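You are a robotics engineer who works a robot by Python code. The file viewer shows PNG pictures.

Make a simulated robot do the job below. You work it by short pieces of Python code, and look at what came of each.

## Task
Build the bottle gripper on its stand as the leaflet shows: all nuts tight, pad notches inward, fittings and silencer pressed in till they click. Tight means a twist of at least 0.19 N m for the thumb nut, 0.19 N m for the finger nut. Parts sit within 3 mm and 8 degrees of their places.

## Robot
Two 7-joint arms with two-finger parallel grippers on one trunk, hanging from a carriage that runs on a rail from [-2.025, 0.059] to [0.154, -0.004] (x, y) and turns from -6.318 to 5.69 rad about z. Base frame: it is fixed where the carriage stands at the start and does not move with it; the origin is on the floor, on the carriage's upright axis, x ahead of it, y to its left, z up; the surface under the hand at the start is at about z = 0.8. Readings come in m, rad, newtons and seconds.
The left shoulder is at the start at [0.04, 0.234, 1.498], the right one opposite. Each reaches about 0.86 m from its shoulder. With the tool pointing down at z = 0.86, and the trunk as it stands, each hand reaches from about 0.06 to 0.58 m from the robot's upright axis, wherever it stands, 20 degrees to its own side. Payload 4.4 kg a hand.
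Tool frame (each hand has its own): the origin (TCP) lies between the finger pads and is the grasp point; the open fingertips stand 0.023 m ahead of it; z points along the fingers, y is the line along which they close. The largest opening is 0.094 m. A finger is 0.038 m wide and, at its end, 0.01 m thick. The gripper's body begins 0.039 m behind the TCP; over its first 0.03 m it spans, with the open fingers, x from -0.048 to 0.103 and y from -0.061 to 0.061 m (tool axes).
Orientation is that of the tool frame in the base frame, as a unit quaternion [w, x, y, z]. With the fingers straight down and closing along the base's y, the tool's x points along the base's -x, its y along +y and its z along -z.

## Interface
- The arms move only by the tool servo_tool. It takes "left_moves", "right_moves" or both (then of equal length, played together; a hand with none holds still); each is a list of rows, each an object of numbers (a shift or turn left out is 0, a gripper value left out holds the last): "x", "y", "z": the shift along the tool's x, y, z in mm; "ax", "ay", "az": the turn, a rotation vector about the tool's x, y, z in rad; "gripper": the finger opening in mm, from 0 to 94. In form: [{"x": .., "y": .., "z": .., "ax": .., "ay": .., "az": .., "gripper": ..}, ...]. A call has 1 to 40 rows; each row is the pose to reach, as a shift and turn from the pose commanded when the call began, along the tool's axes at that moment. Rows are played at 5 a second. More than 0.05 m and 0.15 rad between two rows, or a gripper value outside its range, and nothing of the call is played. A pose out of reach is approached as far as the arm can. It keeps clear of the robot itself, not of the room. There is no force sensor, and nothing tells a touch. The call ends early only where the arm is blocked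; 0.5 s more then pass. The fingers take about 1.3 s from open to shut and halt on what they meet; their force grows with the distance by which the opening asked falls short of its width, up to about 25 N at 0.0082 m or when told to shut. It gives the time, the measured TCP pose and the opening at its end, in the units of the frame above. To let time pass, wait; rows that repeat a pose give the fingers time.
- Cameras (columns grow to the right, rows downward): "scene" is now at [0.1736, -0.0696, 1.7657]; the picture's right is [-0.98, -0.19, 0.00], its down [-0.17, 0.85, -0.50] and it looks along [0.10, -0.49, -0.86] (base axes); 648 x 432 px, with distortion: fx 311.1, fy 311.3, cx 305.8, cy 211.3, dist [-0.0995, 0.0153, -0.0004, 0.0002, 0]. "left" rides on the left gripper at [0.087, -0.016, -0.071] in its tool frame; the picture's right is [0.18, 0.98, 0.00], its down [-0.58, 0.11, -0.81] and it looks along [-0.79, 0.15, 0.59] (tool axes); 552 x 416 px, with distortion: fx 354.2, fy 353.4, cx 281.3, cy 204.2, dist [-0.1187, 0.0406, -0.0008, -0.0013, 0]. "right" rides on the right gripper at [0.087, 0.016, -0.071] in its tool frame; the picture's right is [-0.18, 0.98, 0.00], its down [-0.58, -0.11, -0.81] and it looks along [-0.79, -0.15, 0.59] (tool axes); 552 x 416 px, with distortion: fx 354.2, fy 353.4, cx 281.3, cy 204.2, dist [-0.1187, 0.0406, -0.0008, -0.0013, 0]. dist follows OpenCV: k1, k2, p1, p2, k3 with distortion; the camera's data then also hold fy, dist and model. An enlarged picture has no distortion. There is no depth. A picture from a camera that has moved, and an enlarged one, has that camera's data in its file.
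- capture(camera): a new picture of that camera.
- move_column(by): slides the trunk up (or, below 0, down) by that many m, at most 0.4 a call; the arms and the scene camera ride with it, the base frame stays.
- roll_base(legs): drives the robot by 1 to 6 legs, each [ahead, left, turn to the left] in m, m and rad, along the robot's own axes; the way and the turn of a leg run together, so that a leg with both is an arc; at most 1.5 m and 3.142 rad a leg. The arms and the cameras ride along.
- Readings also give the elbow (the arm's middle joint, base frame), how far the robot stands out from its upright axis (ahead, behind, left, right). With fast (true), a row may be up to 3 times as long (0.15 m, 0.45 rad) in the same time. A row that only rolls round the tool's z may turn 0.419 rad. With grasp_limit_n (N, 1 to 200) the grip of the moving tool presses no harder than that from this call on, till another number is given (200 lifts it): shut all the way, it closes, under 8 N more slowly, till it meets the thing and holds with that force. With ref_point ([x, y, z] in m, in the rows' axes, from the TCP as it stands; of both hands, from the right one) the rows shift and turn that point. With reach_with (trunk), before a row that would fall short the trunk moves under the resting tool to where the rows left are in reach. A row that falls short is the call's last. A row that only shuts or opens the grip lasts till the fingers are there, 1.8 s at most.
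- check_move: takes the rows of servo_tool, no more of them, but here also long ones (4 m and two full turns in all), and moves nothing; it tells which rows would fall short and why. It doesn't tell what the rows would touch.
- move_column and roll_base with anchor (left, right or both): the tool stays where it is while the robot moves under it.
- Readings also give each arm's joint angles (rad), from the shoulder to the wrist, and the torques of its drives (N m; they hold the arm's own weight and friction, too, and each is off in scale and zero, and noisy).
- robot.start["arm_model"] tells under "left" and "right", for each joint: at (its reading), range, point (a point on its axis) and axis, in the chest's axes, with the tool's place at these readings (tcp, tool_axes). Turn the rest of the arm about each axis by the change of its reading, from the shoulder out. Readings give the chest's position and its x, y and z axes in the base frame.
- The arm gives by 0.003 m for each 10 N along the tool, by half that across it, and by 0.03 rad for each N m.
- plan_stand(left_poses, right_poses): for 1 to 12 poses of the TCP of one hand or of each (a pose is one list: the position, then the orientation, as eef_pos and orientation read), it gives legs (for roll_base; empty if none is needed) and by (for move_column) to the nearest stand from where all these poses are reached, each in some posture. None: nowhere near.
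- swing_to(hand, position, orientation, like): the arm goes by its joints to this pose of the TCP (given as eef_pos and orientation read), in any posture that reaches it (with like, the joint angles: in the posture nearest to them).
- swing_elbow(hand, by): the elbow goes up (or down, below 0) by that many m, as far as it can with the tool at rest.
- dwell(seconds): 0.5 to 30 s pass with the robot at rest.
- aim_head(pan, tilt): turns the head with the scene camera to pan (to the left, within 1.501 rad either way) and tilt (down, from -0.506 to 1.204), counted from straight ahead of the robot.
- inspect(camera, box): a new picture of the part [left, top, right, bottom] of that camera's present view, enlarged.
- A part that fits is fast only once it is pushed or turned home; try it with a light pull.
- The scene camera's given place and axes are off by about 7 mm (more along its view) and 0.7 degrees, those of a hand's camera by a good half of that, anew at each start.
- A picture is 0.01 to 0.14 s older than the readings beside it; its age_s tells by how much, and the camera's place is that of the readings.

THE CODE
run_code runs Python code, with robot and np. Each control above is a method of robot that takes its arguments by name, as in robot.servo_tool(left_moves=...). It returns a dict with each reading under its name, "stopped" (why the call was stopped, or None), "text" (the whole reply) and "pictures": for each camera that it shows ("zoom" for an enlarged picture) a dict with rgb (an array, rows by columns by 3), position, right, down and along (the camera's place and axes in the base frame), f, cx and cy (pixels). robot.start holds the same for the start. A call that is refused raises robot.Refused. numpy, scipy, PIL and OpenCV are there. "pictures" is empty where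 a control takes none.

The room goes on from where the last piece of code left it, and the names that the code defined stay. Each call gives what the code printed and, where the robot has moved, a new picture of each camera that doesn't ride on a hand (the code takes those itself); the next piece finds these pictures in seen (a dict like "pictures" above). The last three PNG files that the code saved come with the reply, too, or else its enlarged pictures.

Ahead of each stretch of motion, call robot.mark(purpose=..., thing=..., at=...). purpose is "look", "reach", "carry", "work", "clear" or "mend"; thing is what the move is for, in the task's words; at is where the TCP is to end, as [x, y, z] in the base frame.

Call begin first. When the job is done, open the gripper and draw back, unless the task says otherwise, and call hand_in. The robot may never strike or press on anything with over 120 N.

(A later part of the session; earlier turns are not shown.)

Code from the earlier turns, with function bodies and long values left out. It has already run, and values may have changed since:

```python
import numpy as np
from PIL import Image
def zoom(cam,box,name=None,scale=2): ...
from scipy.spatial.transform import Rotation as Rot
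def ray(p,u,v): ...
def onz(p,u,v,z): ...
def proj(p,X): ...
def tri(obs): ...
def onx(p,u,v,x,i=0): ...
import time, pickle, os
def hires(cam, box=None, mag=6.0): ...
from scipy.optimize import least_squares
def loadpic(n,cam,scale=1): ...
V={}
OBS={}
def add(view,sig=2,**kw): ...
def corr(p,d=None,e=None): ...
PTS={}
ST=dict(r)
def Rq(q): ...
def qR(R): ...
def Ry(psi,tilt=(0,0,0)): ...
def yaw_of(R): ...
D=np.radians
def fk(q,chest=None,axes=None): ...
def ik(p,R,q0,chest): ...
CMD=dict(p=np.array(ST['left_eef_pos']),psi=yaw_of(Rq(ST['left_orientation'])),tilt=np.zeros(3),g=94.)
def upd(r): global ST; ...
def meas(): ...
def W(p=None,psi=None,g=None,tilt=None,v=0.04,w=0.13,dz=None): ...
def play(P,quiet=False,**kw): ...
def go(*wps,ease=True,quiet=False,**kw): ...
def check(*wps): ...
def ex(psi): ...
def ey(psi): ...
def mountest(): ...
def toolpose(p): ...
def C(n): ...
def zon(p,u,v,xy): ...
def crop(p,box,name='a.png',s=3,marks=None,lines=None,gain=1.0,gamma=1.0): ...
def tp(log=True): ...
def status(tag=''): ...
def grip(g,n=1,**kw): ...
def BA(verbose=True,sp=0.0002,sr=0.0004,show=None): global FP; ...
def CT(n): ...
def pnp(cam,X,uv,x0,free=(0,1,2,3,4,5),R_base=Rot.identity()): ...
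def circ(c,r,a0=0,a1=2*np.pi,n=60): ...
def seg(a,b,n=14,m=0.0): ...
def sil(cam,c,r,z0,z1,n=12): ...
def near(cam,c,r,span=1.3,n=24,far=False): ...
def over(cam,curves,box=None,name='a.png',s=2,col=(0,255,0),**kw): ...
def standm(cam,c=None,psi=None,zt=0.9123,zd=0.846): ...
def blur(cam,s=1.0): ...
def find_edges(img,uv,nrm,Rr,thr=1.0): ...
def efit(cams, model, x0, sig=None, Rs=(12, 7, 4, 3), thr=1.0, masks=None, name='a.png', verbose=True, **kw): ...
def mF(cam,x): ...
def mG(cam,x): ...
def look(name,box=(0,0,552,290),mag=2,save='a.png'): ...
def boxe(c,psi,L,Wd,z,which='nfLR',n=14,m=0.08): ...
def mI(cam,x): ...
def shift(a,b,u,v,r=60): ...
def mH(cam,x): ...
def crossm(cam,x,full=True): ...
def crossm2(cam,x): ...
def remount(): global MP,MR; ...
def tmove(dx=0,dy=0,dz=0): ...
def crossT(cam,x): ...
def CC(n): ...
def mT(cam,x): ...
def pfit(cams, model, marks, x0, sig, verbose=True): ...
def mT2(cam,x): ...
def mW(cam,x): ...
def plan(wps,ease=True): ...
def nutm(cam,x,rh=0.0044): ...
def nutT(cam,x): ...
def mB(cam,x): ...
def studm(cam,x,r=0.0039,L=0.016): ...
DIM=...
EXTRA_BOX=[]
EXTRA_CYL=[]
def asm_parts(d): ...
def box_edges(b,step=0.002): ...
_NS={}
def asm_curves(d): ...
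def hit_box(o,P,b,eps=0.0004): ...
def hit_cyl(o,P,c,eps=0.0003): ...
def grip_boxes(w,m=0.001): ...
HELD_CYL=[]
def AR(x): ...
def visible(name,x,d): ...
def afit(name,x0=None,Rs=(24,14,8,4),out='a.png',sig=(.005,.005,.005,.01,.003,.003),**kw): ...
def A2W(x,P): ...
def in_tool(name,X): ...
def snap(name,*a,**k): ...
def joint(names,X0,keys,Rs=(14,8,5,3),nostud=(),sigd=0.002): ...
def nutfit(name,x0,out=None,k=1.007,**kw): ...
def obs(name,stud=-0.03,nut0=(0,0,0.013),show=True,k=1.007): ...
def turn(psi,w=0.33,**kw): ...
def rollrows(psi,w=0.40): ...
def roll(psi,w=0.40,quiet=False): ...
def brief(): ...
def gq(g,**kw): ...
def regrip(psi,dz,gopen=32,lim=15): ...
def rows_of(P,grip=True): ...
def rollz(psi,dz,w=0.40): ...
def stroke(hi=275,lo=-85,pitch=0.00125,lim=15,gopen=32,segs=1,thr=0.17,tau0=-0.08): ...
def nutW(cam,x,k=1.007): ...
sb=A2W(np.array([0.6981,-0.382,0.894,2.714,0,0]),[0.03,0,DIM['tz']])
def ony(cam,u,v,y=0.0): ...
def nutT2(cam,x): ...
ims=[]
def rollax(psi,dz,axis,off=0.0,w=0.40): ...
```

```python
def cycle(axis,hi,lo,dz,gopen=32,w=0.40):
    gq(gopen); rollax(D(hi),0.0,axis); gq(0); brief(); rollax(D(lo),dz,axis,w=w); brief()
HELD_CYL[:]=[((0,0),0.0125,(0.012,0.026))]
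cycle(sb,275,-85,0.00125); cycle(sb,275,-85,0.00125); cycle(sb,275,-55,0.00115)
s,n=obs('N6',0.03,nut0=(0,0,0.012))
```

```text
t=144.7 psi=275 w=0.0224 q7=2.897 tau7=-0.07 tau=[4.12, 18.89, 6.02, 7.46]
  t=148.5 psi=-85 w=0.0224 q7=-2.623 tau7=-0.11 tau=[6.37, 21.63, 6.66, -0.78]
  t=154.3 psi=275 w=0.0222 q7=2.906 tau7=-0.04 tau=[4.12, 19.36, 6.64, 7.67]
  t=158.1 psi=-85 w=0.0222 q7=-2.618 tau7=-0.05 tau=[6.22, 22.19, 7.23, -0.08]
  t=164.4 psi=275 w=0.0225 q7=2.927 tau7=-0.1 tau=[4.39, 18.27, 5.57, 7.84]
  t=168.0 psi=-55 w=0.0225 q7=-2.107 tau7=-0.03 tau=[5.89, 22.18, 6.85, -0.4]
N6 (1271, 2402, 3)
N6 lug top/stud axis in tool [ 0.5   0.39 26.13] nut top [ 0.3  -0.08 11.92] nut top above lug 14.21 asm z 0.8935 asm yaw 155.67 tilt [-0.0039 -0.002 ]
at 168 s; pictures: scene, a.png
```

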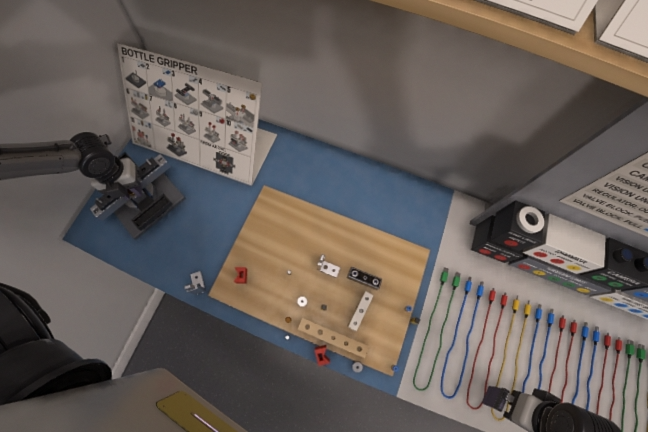

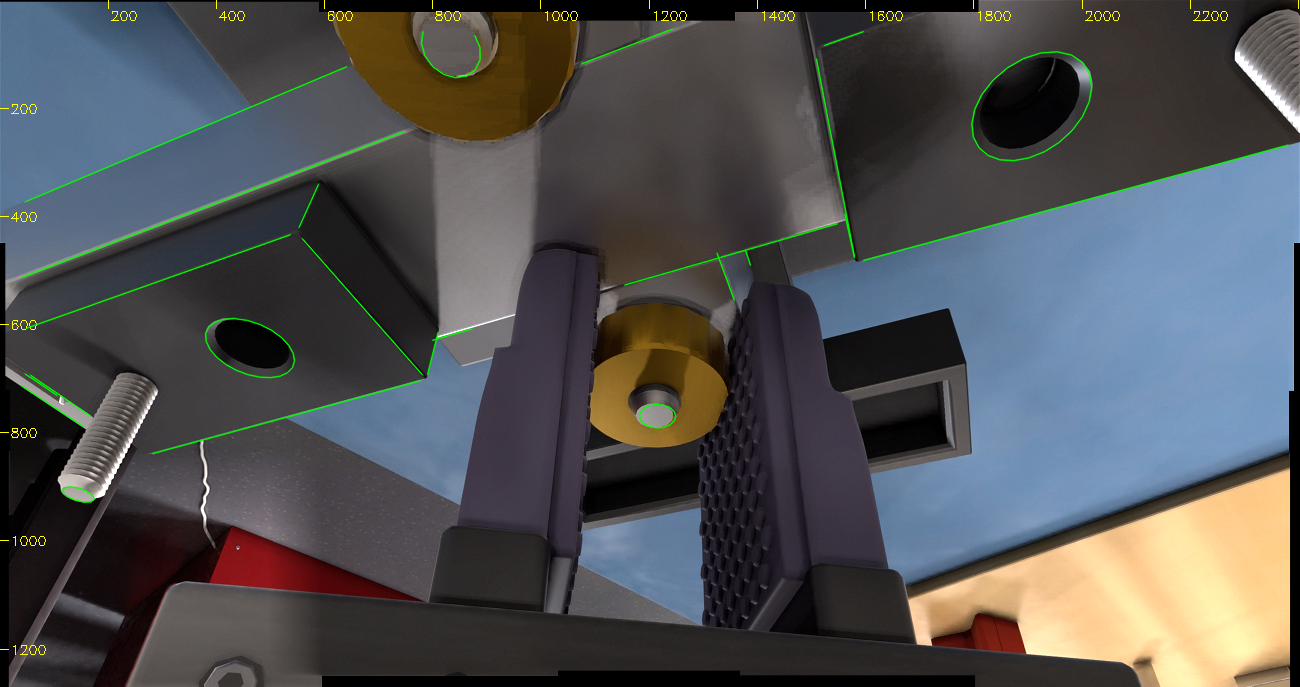

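```python
def tighten(step=12,small=5,q7min=-2.93,maxdeg=400):
    w0=ST['left_gripper_width']; hist=[]; p0=CMD['psi']; loaded=False
    while True:
        s=small if loaded else step
        room=np.degrees(ST['left_joint angles'][6]-q7min)
        if room<3 or np.degrees(p0-CMD['psi'])>maxdeg: print('end of range'); return False
        s=min(s,room); go(W(psi=CMD['psi']-D(s),w=0.11),quiet=True); brief()
        tq=-(ST['left_joint torques'][6]+0.08); dw=ST['left_gripper_width']-w0; hist.append(tq)
        loaded=loaded or tq>0.12 or dw>0.0004
        if dw>=0.0010 and max(hist[-3:])>0.24: return True
        if dw>=0.0014: return max(hist)>0.24
print(tighten())
```

```text
t=168.7 psi=-67 w=0.0225 q7=-2.313 tau7=-0.09 tau=[5.63, 21.47, 6.77, -0.83]
  t=169.4 psi=-79 w=0.0225 q7=-2.517 tau7=-0.01 tau=[6.22, 21.58, 7.48, 0.53]
  t=170.4 psi=-91 w=0.0225 q7=-2.717 tau7=-0.15 tau=[7.32, 21.83, 7.52, 0.57]
  t=171.2 psi=-103 w=0.0225 q7=-2.922 tau7=-0.32 tau=[8.24, 23.07, 7.7, -0.21]
end of range
False
at 171 s; pictures: scene
```

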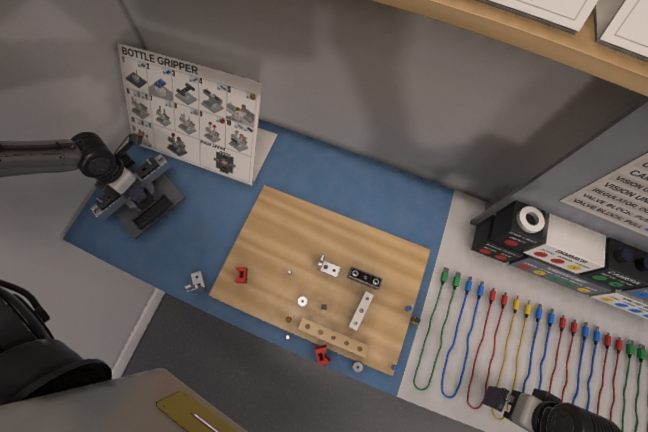

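```python
gq(32); rollax(CMD['psi']+np.pi,0.0,sb); gq(0); brief()
print(tighten(step=5)); status()
s,n=obs('N7',0.03,nut0=(0,0,0.012))
```

```text
t=174.9 psi=77 w=0.0227 q7=0.049 tau7=-0.08 tau=[2.7, 20.52, 9.09, 2.75]
  t=175.5 psi=72 w=0.0227 q7=-0.024 tau7=-0.21 tau=[3.38, 21.02, 9.63, 3.01]
  t=176.0 psi=67 w=0.0227 q7=-0.101 tau7=-0.48 tau=[3.31, 21.53, 8.46, 2.52]
  t=176.6 psi=62 w=0.0227 q7=-0.176 tau7=-0.55 tau=[3.02, 20.58, 8.48, 2.24]
  t=177.1 psi=57 w=0.0224 q7=-0.255 tau7=-0.68 tau=[3.7, 21.32, 8.42, 3.08]
  t=177.6 psi=52 w=0.0229 q7=-0.34 tau7=-0.53 tau=[3.59, 21.43, 8.49, 2.77]
  t=178.1 psi=47 w=0.0234 q7=-0.422 tau7=-0.47 tau=[3.65, 21.29, 8.77, 2.42]
  t=178.7 psi=42 w=0.0238 q7=-0.508 tau7=-0.38 tau=[3.63, 21.25, 8.67, 1.29]
True
 t=178.7 pos=[ 0.6705 -0.3712  0.9206] err_mm=[-0.26 -1.63  1.08] psi=42.0 dpsi=0.24 tilt=[-0.0008  0.0027] w=0.0238
   q=[-0.714, 1.25, 0.099, 1.721, 1.182, -1.002, -0.508] tau=[3.63, 21.25, 8.67, 1.29, -0.23, -0.07, -0.38] stop=None
N7 (1271, 2402, 3)
N7 lug top/stud axis in tool [-0.09 -0.09 26.36] nut top [ 0.34 -0.11 12.14] nut top above lug 14.23 asm z 0.8933 asm yaw 155.12 tilt [-0.0141  0.0025]
at 179 s; pictures: scene, a.png
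```

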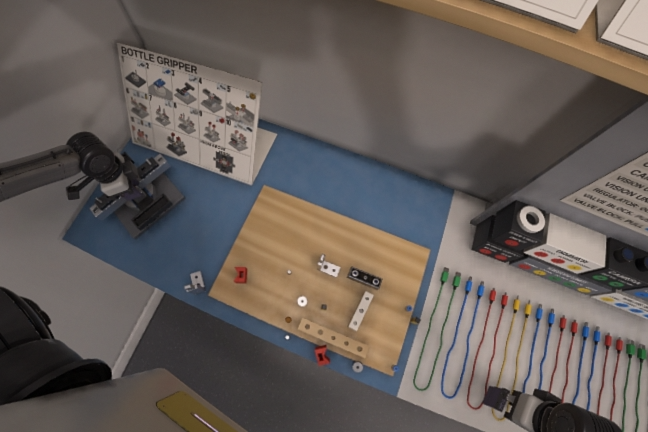

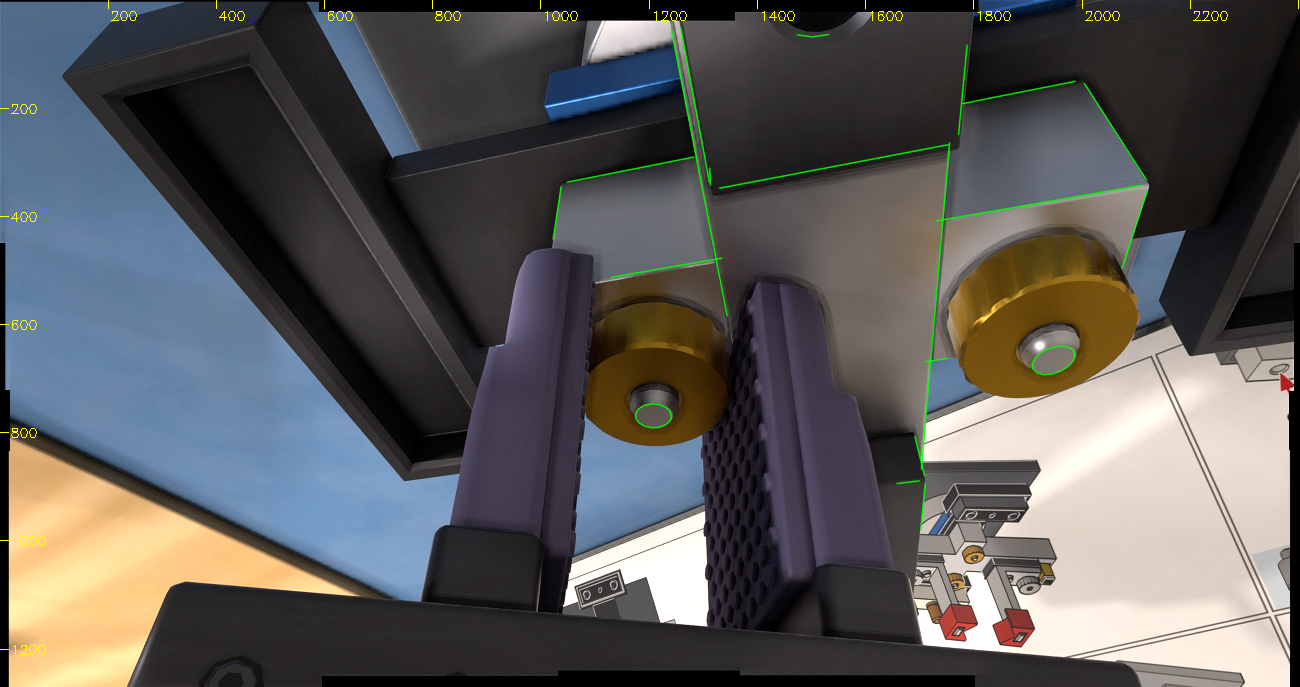

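```python
robot.mark(purpose='clear',thing='thumb nut',at=[0.66,-0.37,0.96])
gq(34); HELD_CYL[:]=[]
EXTRA_CYL.append(((0.03,0),0.0128,(0,0.0145)))
p1=PTS['pin1'].copy(); print(p1,PTS['pin2'],PTS['sen1'],PTS['sen2'])
robot.mark(purpose='reach',thing='dowel pin',at=[float(p1[0]),float(p1[1]),0.843])
wp=[W(dz=0.025,v=0.025),W([0.64,-0.365,0.96]),W([0.30,-0.335,0.935],D(55),g=26),W([p1[0],p1[1],0.895]),W(dz=-0.03,v=0.02)]
check(*wp); go(*wp)
snap('P1');
```

```text
[ 0.219  -0.3363  0.8281] [ 0.1645 -0.1874  0.8181] [ 0.1063 -0.2855  0.8383] [-0.1205 -0.3348  0.8325]
16 every row is in reach
 t=183.1 pos=[ 0.2187 -0.3379  0.8639] err_mm=[-0.24 -1.67 -1.11] psi=55.0 dpsi=-0.37 tilt=[ 0.004  -0.0031] w=0.0258
   q=[0.059, 0.412, -0.763, 1.909, 0.337, -1.66, 0.4] tau=[10.01, 2.59, 3.58, 8.88, 0.02, 0.03, -0.09] stop=None
P1 (1271, 2402, 3)
at 183 s; pictures: scene
```

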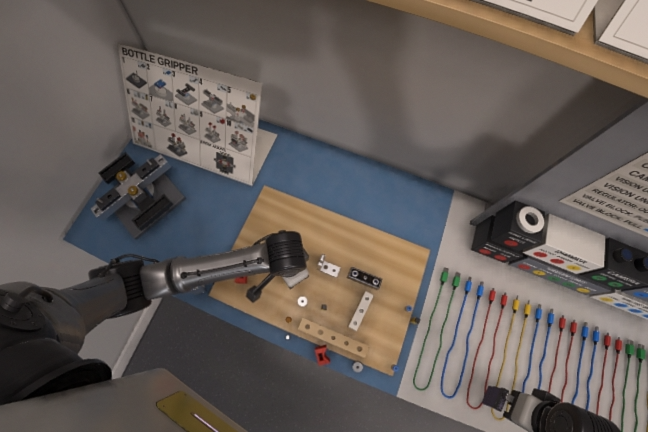

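View /workdir/runs/start0/big.png

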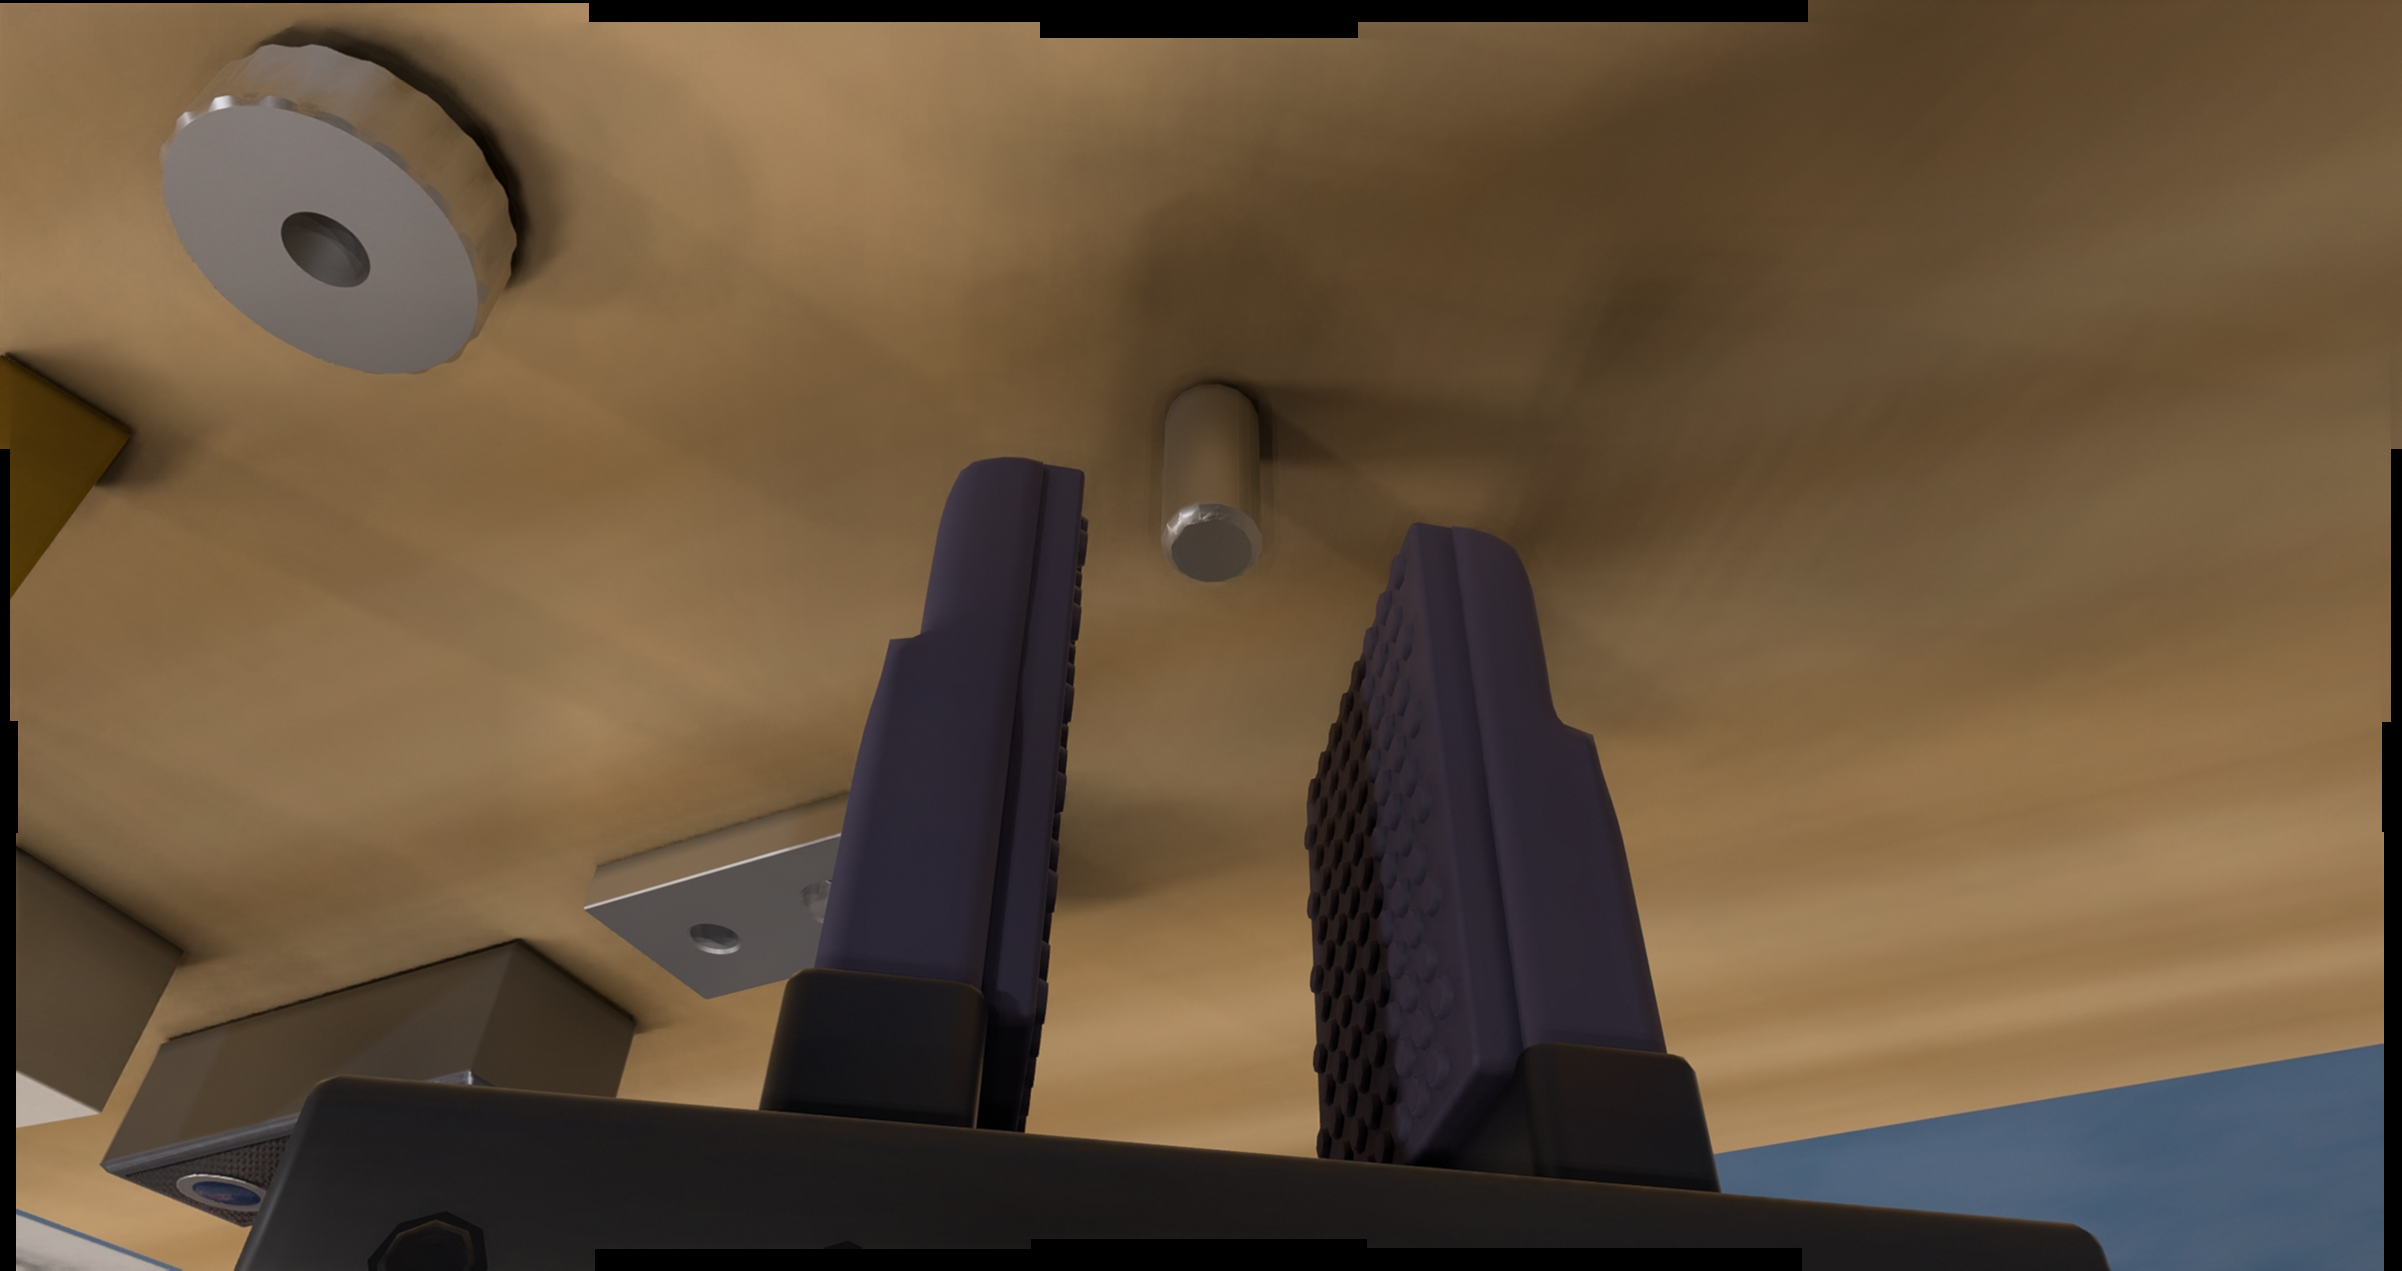

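```python
add('P1',fn1=(325.5,249.5),pin1=(1211.5,551),f1_hs=(715,939),f1_c1=(707,998),f1_c3=(584,908),k_l3=(221,1192))
BA(show=('fn1','pin','f1_','sen'),sp=0.0007,sr=0.001)
snap('P2',(230,60,340,160),6,save=None)
def pinm(cam,x): return [circ(x[:3],x[4],n=24)]+sil(cam,x[:3],x[3],x[2]-x[5]+0.001,x[2]-0.0015,14)+[near(cam,x[:3]-[0,0,x[5]],x[3],1.1,20),near(cam,x[:3]-[0,0,0.001],x[3],1.1,20)]
c=CC('P2'); p0=onz(CC('P1'),1211.5,551,0.829)
xp=efit(c,pinm,[*p0,0.005,0.004,0.02],sig=[.01,.01,.0001,.01,.01,.01],Rs=(10,6,3),gain=2,thr=0.4); print(in_tool('P2',xp[:3])*1000)
```

```text
cost 162.40327580759111 n 450 {'scene': array([  1.82,   1.05,  12.92,  -5.52,   4.75, -12.5 ]), 'left': array([ 1.24, -2.89, -4.36, -7.82, -1.22, -4.47]), 'right': array([ 3.43,  2.8 ,  0.32, -3.11,  3.37,  0.76])} sd left [0.19 0.61 0.65 1.58 1.44 1.15] fing [ 0.0186  0.0225 -0.0284  0.001 ]
LA [ 0.3   0.31  0.11 -0.04 -0.49 -0.23]
LB [-0.26 -0.69  0.13  0.09 -0.06 -0.79]
LC [-0.61 -0.59 -0.61 -0.26  0.38  1.42]
LD [ 0.18  0.08 -0.57  0.49 -0.34 -0.73]
LF [ 0.4  -0.1  -0.56 -0.17  0.03  0.14]
LG [ 0.24 -0.09  0.21 -0.13 -0.13  0.08]
LH [ 0.6   0.53  0.25  0.3  -0.01  0.04]
LI [-0.17  0.96 -0.72  0.05  0.08  0.07]
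LJ [-0.18 -0.08 -0.03 -0.02 -0.02 -0.38]
LP [-0.19  0.5   0.11  0.11  0.07  0.02]
LW [-0.26 -0.49  0.16 -0.    0.05  0.03]
LX [-0.31 -0.17  0.15 -0.16 -0.08  0.21]
P1 [-0.16  0.26  0.51  0.09  0.38  0.51]
SA [-0.   -0.01  0.23  0.05 -0.04  0.03]
SC [-0.08 -0.05  0.05  0.09  0.26  0.39]
l10 [ 0.36 -0.26  0.41 -0.36 -0.42  0.04]
fn1 [ 0.1616 -0.2809  0.8215] [0.4 0.5 1. ] [('SA', 0.6), ('s13', 0.7), ('SC', 1.0), ('LC', 1.2), ('LD', 0.8), ('P1', 0.9)]
sen1 [ 0.1063 -0.2856  0.838 ] [0.6 1.1 5.3] [('SA', 0.7), ('s13', 0.2), ('SC', 0.5)]
pin2 [ 0.1644 -0.1875  0.8177] [0.6 0.6 4.8] [('SA', 0.3), ('s13', 0.3), ('SC', 0.3)]
f1_hs [ 0.1134 -0.3838  0.8154] [0.4 0.5 1. ] [('LB', 0.3), ('s12', 1.0), ('SC', 0.4), ('LC', 1.3), ('P1', 1.0)]
f1_hd [ 0.1364 -0.3844  0.8154] [0.4 0.5 1. ] [('LB', 1.6), ('s12', 1.4), ('SC', 1.0), ('LD', 1.1), ('LP', 1.1)]
f1_c1 [ 0.1003 -0.3972  0.8151] [0.4 0.6 1. ] [('LB', 0.8), ('s12', 0.4), ('SC', 0.3), ('LC', 1.5), ('P1', 0.4)]
f1_c2 [ 0.1451 -0.397   0.8182] [0.6 0.8 1.6] [('LB', 0.2), ('s12', 0.4)]
f1_s1 [ 0.1477 -0.3717  0.876 ] [0.6 0.7 1.3] [('LB', 0.3), ('s12', 0.8)]
f1_s2 [ 0.1562 -0.3711  0.8772] [0.6 0.7 1.2] [('LB', 0.3), ('s12', 0.8)]
f1_t [ 0.1517 -0.3848  0.906 ] [0.6 0.7 1.1] [('LB', 1.2), ('s12', 4.7), ('SC', 2.5)]
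pin1 [ 0.2189 -0.3369  0.8278] [0.4 0.8 1.2] [('SC', 1.3), ('LC', 1.4), ('P1', 1.0)]
f1_c3 [ 0.101  -0.3697  0.815 ] [0.5 0.6 1. ] [('SC', 1.3), ('LC', 0.5), ('s12', 0.4), ('P1', 0.3)]
sen2 [-0.1205 -0.3349  0.8326] [ 8.4  3.8 27.3] [('SC', 0.5), ('SA', 0.6)]
P2 (621, 677, 3)
fit [ 0.2193 -0.3352  0.829   0.005   0.0039  0.0198] sd [0.04 0.08 0.1  0.02 0.03 0.06] n 85 of 92 med 0.37
[ 1.0394 -0.3128 35.9998]
at 183 s; pictures: a.png
```

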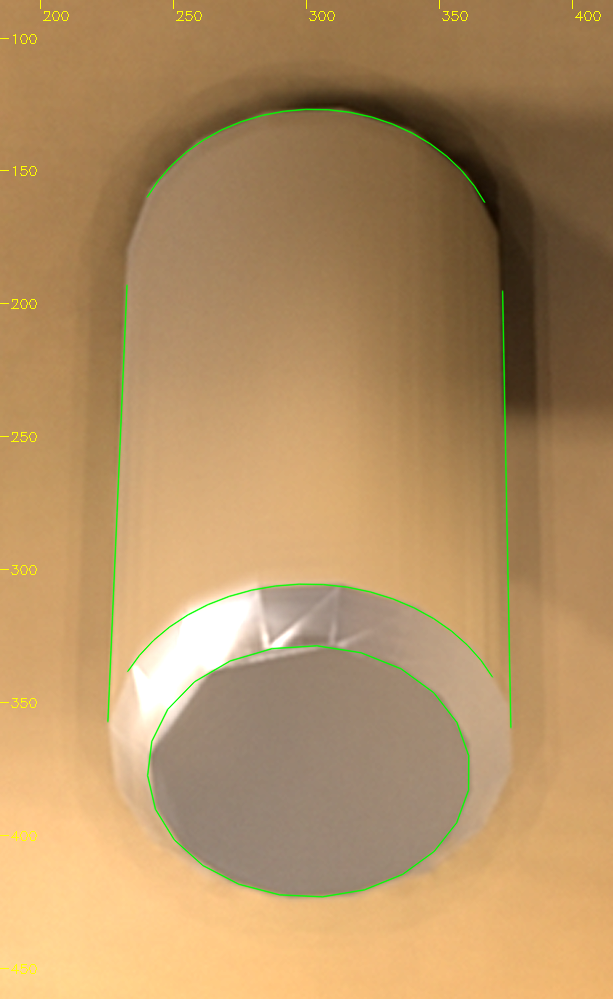

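```python
OBS['k_l3']=[o for o in OBS['k_l3'] if o[0]!='P1']; BA(False,sp=0.0007,sr=0.001)
go(W(tmove(-0.004,-0.0003,0.0205),v=0.008),quiet=True)
snap('P3',(200,90,370,230),6,save=None); c=CT('P3')
def pinT(cam,x,full=True):
    R=Rot.from_rotvec([x[3],x[4],0]); T=lambda P:R.apply(P)+x[:3]
    d=cam['position'][:2]-x[:2]; a=np.arctan2(d[1],d[0]); b=np.arccos(0.005/np.linalg.norm(d))
    lo=-1.1 if full else -0.1
    out=[circ([0,0,0],0.0039,n=24) if full else circ([0,0,0],0.0039,a-0.2,a+np.pi+0.2,16),circ([0,0,0.001],0.005,a+lo,a+1.1,16),circ([0,0,0.0198],0.005,a+lo,a+1.1,16)]
    for s in((1,-1) if full else (1,)): q=0.005*np.array([np.cos(a+s*b),np.sin(a+s*b)]); out.append(seg([*q,0.002 if full else 0.009],[*q,0.018],12))
    return [T(o) for o in out]
x=efit(c,pinT,[0.005,0,0.0155,0,0],sig=[.01,.01,.003,.003,.003],Rs=(24,12,6,3),gain=2,thr=0.4,box=[150,100,850,800],s=1.2)
```

```text
cost 58.068878272174075 n 448 {'scene': array([  1.56,   0.59,  12.98,  -5.99,   4.96, -12.6 ]), 'left': array([ 1.24, -2.89, -4.35, -7.76, -1.2 , -4.27]), 'right': array([ 3.45,  2.79,  0.32, -3.1 ,  3.38,  0.76])} sd left [0.19 0.61 0.65 1.58 1.42 1.15] fing [ 0.0186  0.0225 -0.0284  0.001 ]
P3 (859, 1039, 3)
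fit [ 0.0042 -0.0003  0.0163  0.0036  0.001 ] sd [0.22 0.04 0.23 2.32 2.71] n 80 of 80 med 0.55
at 184 s; pictures: scene, a.png
```

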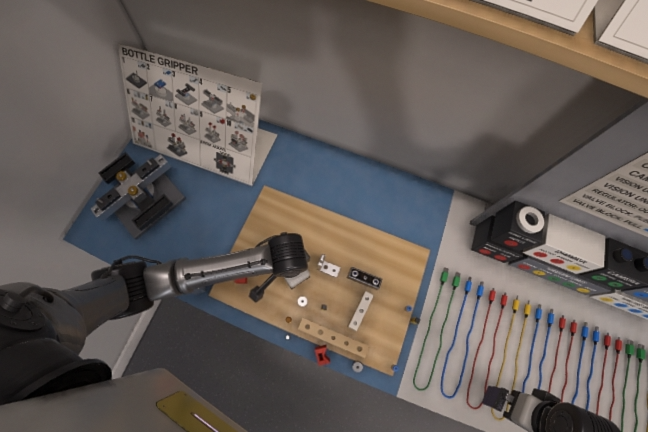

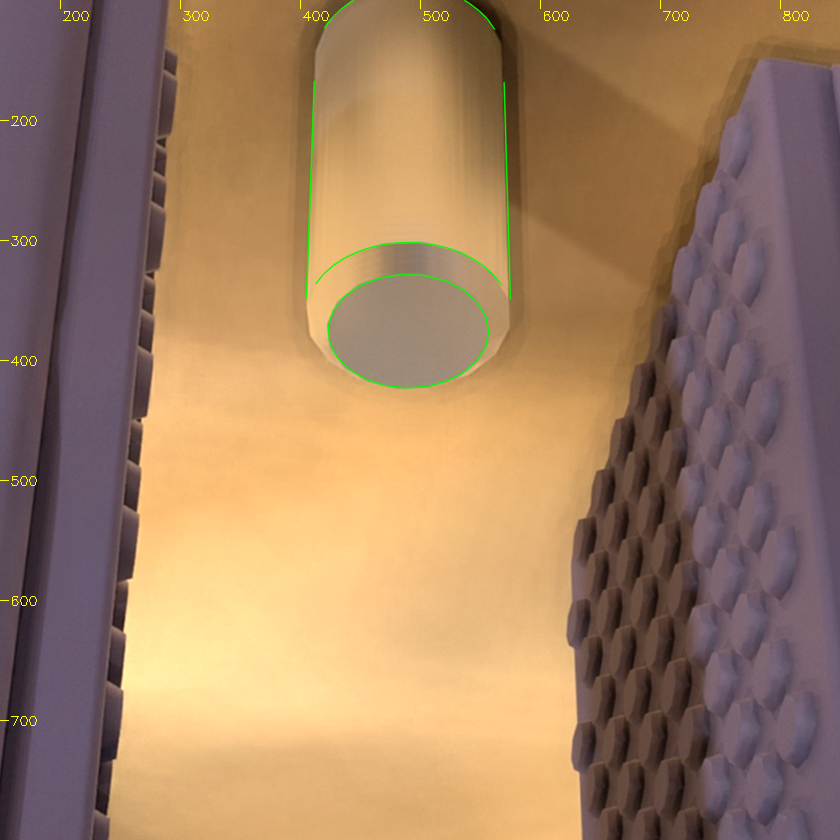

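```python
go(W(tmove(0,-0.0002,0.0007),v=0.004),quiet=True); gq(0); brief()
robot.mark(purpose='carry',thing='dowel pin',at=[0.675,-0.433,0.93])
go(W(dz=0.03,v=0.02),W([0.27,-0.345,0.925]),quiet=True); brief()
snap('P4',(200,70,370,230),6,save=None); c=CT('P4')
xpin=efit(c,lambda c,x:pinT(c,x,False),[0.0042,0,0.0156,0,0],sig=[.01,.0001,.001,.003,.1],Rs=(16,10,6,3),gain=2,thr=0.4,box=[200,100,800,800],s=1.3)
```

```text
t=185.7 psi=55 w=0.0088 q7=0.391 tau7=-0.04 tau=[10.56, 2.37, 3.85, 8.72]
  t=187.1 psi=55 w=0.0088 q7=0.4 tau7=-0.14 tau=[10.83, 5.83, 4.5, 8.1]
P4 (985, 1046, 3)
fit [ 0.0033 -0.      0.0152  0.0097  0.0046] sd [0.33 0.08 0.35 2.86 3.67] n 59 of 60 med 0.4
at 187 s; pictures: scene, a.png
```

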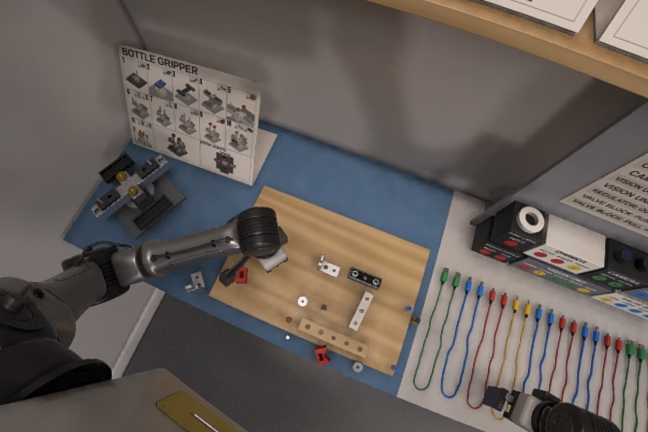

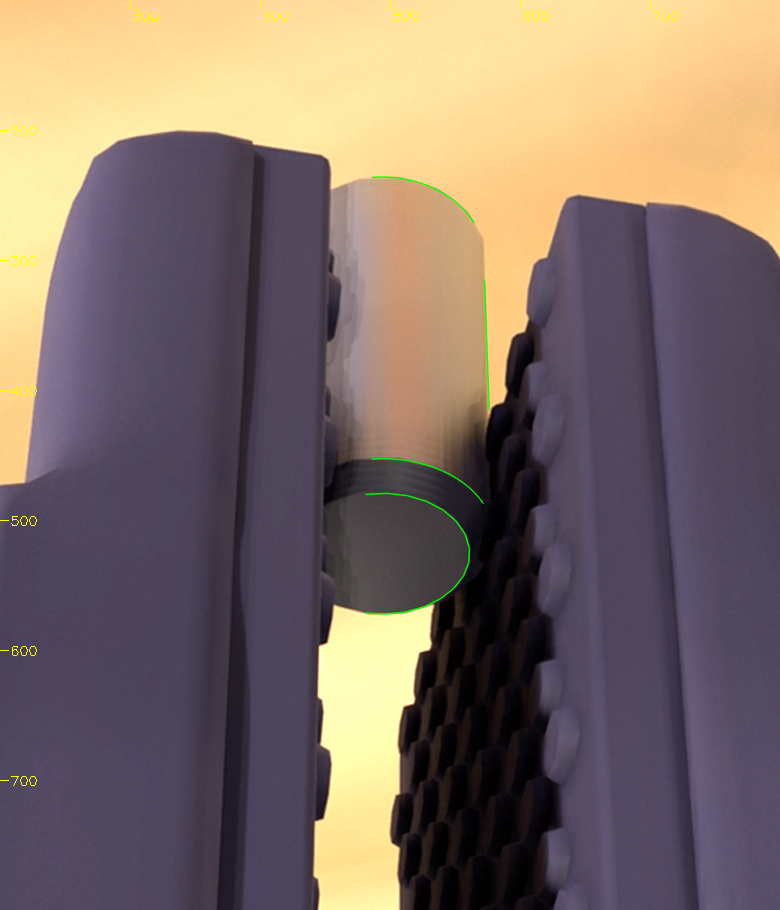

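```python
AX=np.array([0.6983,-0.3818,0.8936,2.7125,0,0]); BPSI=AX[3]-np.pi/2
HELD_CYL[:]=[((0.0033,0),0.005,(0.015,0.036))]
h=A2W(AX,[0,0.056,0.012]); t=h-0.0033*ex(BPSI)
wp=[W([0.55,-0.40,0.965],BPSI),W([t[0]-0.008,t[1],0.963]),W([t[0],t[1],0.953],v=0.012)]
check(*wp); go(*wp,quiet=True); brief()
def aobs(name,P,out='a.png',x0=None,Rs=(20,10,5,3),**kw):
    snap(name,save=None); x=afit(name,x0,Rs=Rs,out=out,**kw); s=in_tool(name,A2W(x,P)); print(name,'target in tool',(s*1000).round(2),'asm yaw - tool yaw',round((np.degrees(x[3]-CMD['psi'])+45)%90-45,2)); return s,x
s,x=aobs('P5',[0,0.056,0.012])
```

```text
13 every row is in reach
  t=190.0 psi=65 w=0.0088 q7=-0.222 tau7=-0.01 tau=[7.89, 24.57, 10.02, 3.77]
P5 (1271, 2402, 3)
fit [ 0.6965 -0.3841  0.8893  2.7177 -0.0884 -0.013 ] sd [ 0.11  0.27  0.59  1.09 13.15  5.47] n 118 of 144 med 0.34
P5 target in tool [ 1.54 -1.13 47.54] asm yaw - tool yaw 0.3
at 190 s; pictures: scene, a.png
```

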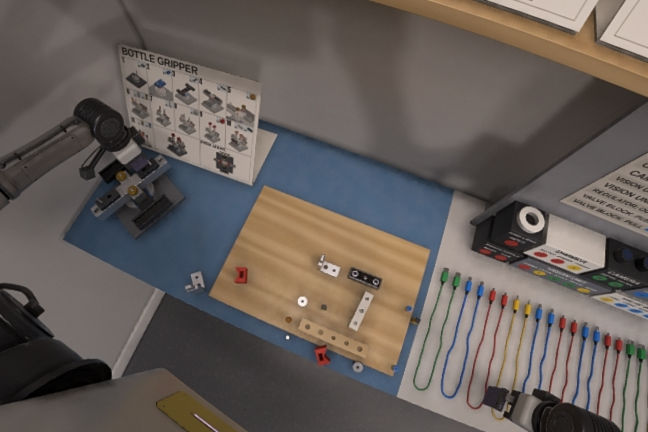

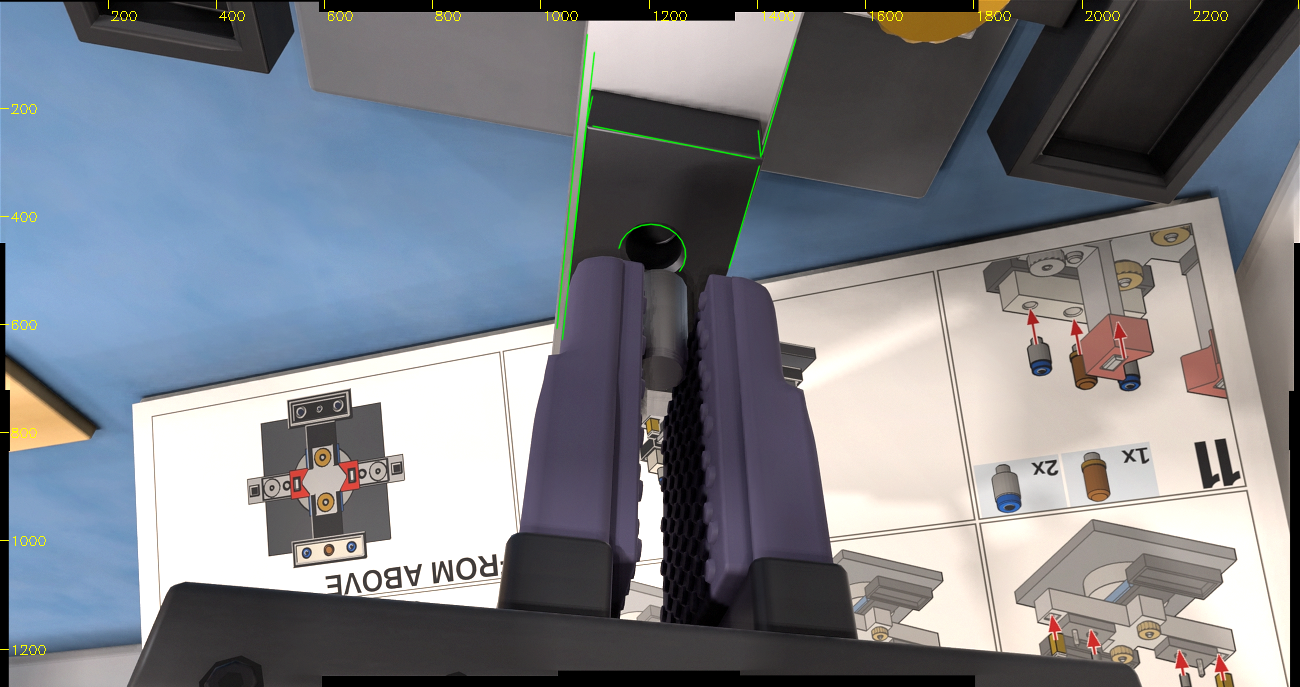

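```python
def rob(r,c): return np.sign(r)*c*np.sqrt(np.log1p((r/c)**2))
def efit(cams,model,x0,sig=None,Rs=(12,7,4,3),thr=1.0,masks=None,name='a.png',verbose=True,pw=3.0,**kw):
    if isinstance(cams,dict): cams=[cams]
    x=np.array(x0,float); x0=x.copy(); sig=np.full(len(x),0.01) if sig is None else np.array(sig,float)
    for Rr in Rs:
        data=[]
        for ci,cam in enumerate(cams):
            cs=[proj(cam,c) for c in model(cam,x)]; uv=np.vstack(cs)
            t=np.vstack([np.gradient(c,axis=0) for c in cs]); t/=np.linalg.norm(t,axis=1)[:,None]+1e-12; nr=np.stack([t[:,1],-t[:,0]],1)
            e,ok=find_edges(blur(cam),uv,nr,Rr,thr)
            if masks and masks[ci] is not None: ok&=masks[ci](uv)
            data.append((e,nr,ok))
        cc_=max(0.8,Rr/5)
        def raw(y): return np.concatenate([(((proj(cam,np.vstack(model(cam,y)))-e)*nr).sum(1))[ok] for cam,(e,nr,ok) in zip(cams,data)])
        s=least_squares(lambda y:np.concatenate([rob(raw(y),cc_),pw*(y-x0)/sig]),x,x_scale=np.minimum(sig,0.001)); x=s.x
    r=raw(x); sd=np.sqrt(np.diag(np.linalg.inv(s.jac.T@s.jac)))
    global LASTFIT; LASTFIT=dict(inl=int((np.abs(r)<1.5).sum()),n=sum(len(d[2]) for d in data),med=float(np.median(np.abs(r))))
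    if verbose: print('fit',x.round(5),'sd',(sd*1000).round(2),LASTFIT)
    if name: over(cams[0],model(cams[0],x),name=name,**kw)
    return x
# carrier and stand in the assembly frame: first guesses from the triangulated points
hc=(PTS['h_hn']+PTS['h_hf'])/2; d=PTS['h_hn']-PTS['h_hf']; hp=np.arctan2(d[1],d[0])
for n in('h_nmf','h_nmn','h_npn','h_fmf','h_fmn','h_fpf','h_fpn','h_nmnb'): q=PTS[n]-hc; print(n,(np.array([q@ex(hp),-q@ey(hp),q[2]])*1000).round(1))
for n in('st_c1','st_c4'): print(n,(AR(AX).inv().apply(PTS[n]-[*(PTS['st_a']+PTS['st_b'])[:2]/2,0.8946])*1000).round(1))
```

```text
h_nmf [76.4 53.8 10. ]
h_nmn [108.6  53.6   7.8]
h_npn [108.5 -53.6   9.8]
h_fmf [-115.    48.    10.5]
h_fmn [-77.6  47.8   9.7]
h_fpf [-115.7  -47.6   10.2]
h_fpn [-78.6 -48.2   8.6]
h_nmnb [109.8  53.8  -7.3]
st_c1 [-89.1  89.  -77.1]
st_c4 [ 88.7  88.7 -77.1]
at 190 s; pictures: none, as the robot has not moved
```

```python
DIM.update(m0=0.076,m1=0.108,mv=0.0535,k0=0.0765,k1=0.1145,kv=0.0478,tz1=-0.020,tz0=-0.0375,hu=0.0,hv=0.0,ha=0.0,pl=0.0895,pz=-0.0785,pu=0.,pvv=0.,pa=0.,nz=0.0142,rim=0.0035)
_asm_curves0=asm_curves
def rot2(P,a,du,dv): c,s=np.cos(a),np.sin(a); return np.stack([c*P[:,0]-s*P[:,1]+du,s*P[:,0]+c*P[:,1]+dv,P[:,2]],1)
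def tray_boxes(d): return [((d['m0'],d['m1']),(-d['mv'],d['mv']),(d['tz0'],d['tz1'])),((-d['k1'],-d['k0']),(-d['kv'],d['kv']),(d['tz0'],d['tz1']))]
def asm_curves(d):
    out=_asm_curves0(d)
    for k,b in enumerate(tray_boxes(d)):
        for m,(ax,a,c) in enumerate(box_edges(b)):
            n=_NS.setdefault((10+k,m),max(4,int(np.linalg.norm(c-a)/0.003))); out.append(rot2(seg(a,c,n,0.5/n),d['ha'],d['hu'],d['hv']))
    p=d['pl']; cs=[[-p,-p,d['pz']],[p,-p,d['pz']],[p,p,d['pz']],[-p,p,d['pz']]]
    out+=[rot2(seg(cs[i],cs[(i+1)%4],36,.03),d['pa'],d['pu'],d['pvv']) for i in range(4)]
    return out
def set_occl():
    d=DIM; sh=lambda b:((b[0][0]+d['hu']+0.0003,b[0][1]+d['hu']-0.0003),(b[1][0]+d['hv']+0.0004,b[1][1]+d['hv']-0.0004),b[2])
    BASE_BOX[:]=[sh(b) for b in tray_boxes(d)]+[((-0.076,0.076),(-0.022,0.022),(-0.0375,-0.030)),((-0.045,0.045),(-0.025,0.025),(-0.05,-0.0375))]
BASE_BOX=[]; set_occl(); EXTRA_BOX[:]=BASE_BOX; EXTRA_CYL.append(((0,0),0.045,(-0.08,-0.0495)))
nm=['M2','M4','M7','M8','M10','M11','M13','N2','N4','N5','N6','N7','P5','LW']
X0=[np.r_[V[n]['ax'][:4],0,0] if n!='P5' else np.array([0.6966,-0.3835,0.8936,2.7125,0,0]) for n in nm]
def joint(names,X0,keys,Rs=(14,8,5,3),sigd=0.002):
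    X=np.array(X0,float); dv=np.array([DIM[k] for k in keys]); d0=dv.copy(); cams=[CC(n) for n in names]; runs=[visible(n,x,DIM) for n,x in zip(names,X)]
    sg=np.array([0.01 if k in('ha','pa') else sigd for k in keys]); nk=len(keys)
    def mod(i,x,cs): return [AR(x).apply(cs[ci][g])+x[:3] for ci,g in runs[i]]
    for Rr in Rs:
        cs=asm_curves({**DIM,**dict(zip(keys,dv))}); data=[]; off=np.cumsum([0]+[len(c) for c in cs]); idx=[np.concatenate([off[ci]+g for ci,g in r]) for r in runs]
        for i,cam in enumerate(cams):
            pc=[proj(cam,c) for c in mod(i,X[i],cs)]; uv=np.vstack(pc); t=np.vstack([np.gradient(c,axis=0) for c in pc]); t/=np.linalg.norm(t,axis=1)[:,None]+1e-12; nr=np.stack([t[:,1],-t[:,0]],1)
            e,ok=find_edges(blur(cam),uv,nr,Rr,0.6); data.append((e,nr,ok))
        cache={}
        def f(y):
            k=y[:nk].tobytes()
            if k not in cache: cache.clear() if len(cache)>60 else None; cache[k]=np.vstack(asm_curves({**DIM,**dict(zip(keys,y[:nk]))}))
            P=cache[k]; Y=y[nk:].reshape(-1,6); res=[3*(y[:nk]-d0)/sg,3*(Y[:,4:]/0.003).ravel()]
            for i,(cam,(e,nr,ok)) in enumerate(zip(cams,data)): res.append(rob((((proj(cam,AR(Y[i]).apply(P[idx[i]])+Y[i][:3])-e)*nr).sum(1))[ok],max(1,Rr/5)))
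            return np.concatenate(res)
        s=least_squares(f,np.concatenate([dv,X.ravel()]),x_scale=0.001,max_nfev=12); dv=s.x[:nk]; X=s.x[nk:].reshape(-1,6)
    print({k:round(float(v*1000),2) for k,v in zip(keys,dv)},np.median(np.abs(s.fun))); print(X)
    return dict(zip(keys,dv)),X
t0=time.time()
dd,X=joint(nm,X0,['m0','m1','mv','k0','k1','kv','tz1','tz0','hu','hv','ha','pl','pz','pu','pvv','pa','bw','bl','sw','s0','s1','sh','dv','dr','sv','st','tz'],Rs=(16,10,6,3)); print(time.time()-t0)
DIM.update(dd); set_occl(); EXTRA_BOX[:]=BASE_BOX
x=afit('P5',X[12],Rs=(6,3)); print(in_tool('P5',A2W(x,[0,0.056,0.012]))*1000); afit('N2',X[7],Rs=(6,3),out='b.png');
```

```text
{'m0': 76.7, 'm1': 107.05, 'mv': 53.72, 'k0': 75.53, 'k1': 115.2, 'kv': 47.61, 'tz1': -20.11, 'tz0': -37.87, 'hu': 0.06, 'hv': -0.76, 'ha': 5.43, 'pl': 89.39, 'pz': -77.47, 'pu': -0.25, 'pvv': -0.53, 'pa': -1.7, 'bw': 16.85, 'bl': 115.6, 'sw': 14.82, 's0': 34.16, 's1': 93.68, 'sh': 11.77, 'dv': 55.97, 'dr': 6.3, 'sv': 78.97, 'st': 33.77, 'tz': 17.19} 0.47628498214238646
[[ 0.6987 -0.3821  0.8931  2.7173  0.0002 -0.0004]
 [ 0.6981 -0.3825  0.8949  2.7173  0.0009 -0.0027]
 [ 0.6978 -0.3825  0.8936  2.7075  0.0013  0.0018]
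 [ 0.698  -0.3821  0.8941  2.7129  0.0005 -0.0011]
 [ 0.6979 -0.3822  0.8945  2.7164 -0.0001  0.0009]
 [ 0.698  -0.3826  0.8944  2.7141 -0.001  -0.0013]
 [ 0.6975 -0.3817  0.8942  2.7061  0.0017 -0.0004]
 [ 0.6969 -0.383   0.8937  2.714  -0.0029 -0.0008]
 [ 0.6968 -0.3835  0.8923  2.7109 -0.004  -0.0009]
 [ 0.698  -0.3822  0.8938  2.7141 -0.0002 -0.0009]
 [ 0.6982 -0.3827  0.8938  2.7155 -0.0014  0.0004]
 [ 0.6978 -0.3824  0.8936  2.708  -0.0009 -0.0015]
 [ 0.6969 -0.3821  0.8937  2.7132 -0.0002  0.0025]
 [ 0.6987 -0.3828  0.8939  2.7145  0.0008  0.0002]]
27.96916389465332
fit [ 0.6969 -0.382   0.8939  2.7129 -0.0002  0.003 ] sd [0.02 0.04 0.06 0.27 0.35 0.31] {'inl': 186, 'n': 240, 'med': 0.4602716193275748}
[ 2.5578 -1.1128 47.0718]
fit [ 0.6969 -0.383   0.8937  2.714  -0.0032 -0.0007] sd [0.01 0.02 0.03 0.17 0.33 0.24] {'inl': 390, 'n': 445, 'med': 0.3726533009682579}
at 190 s; pictures: a.png, b.png
```

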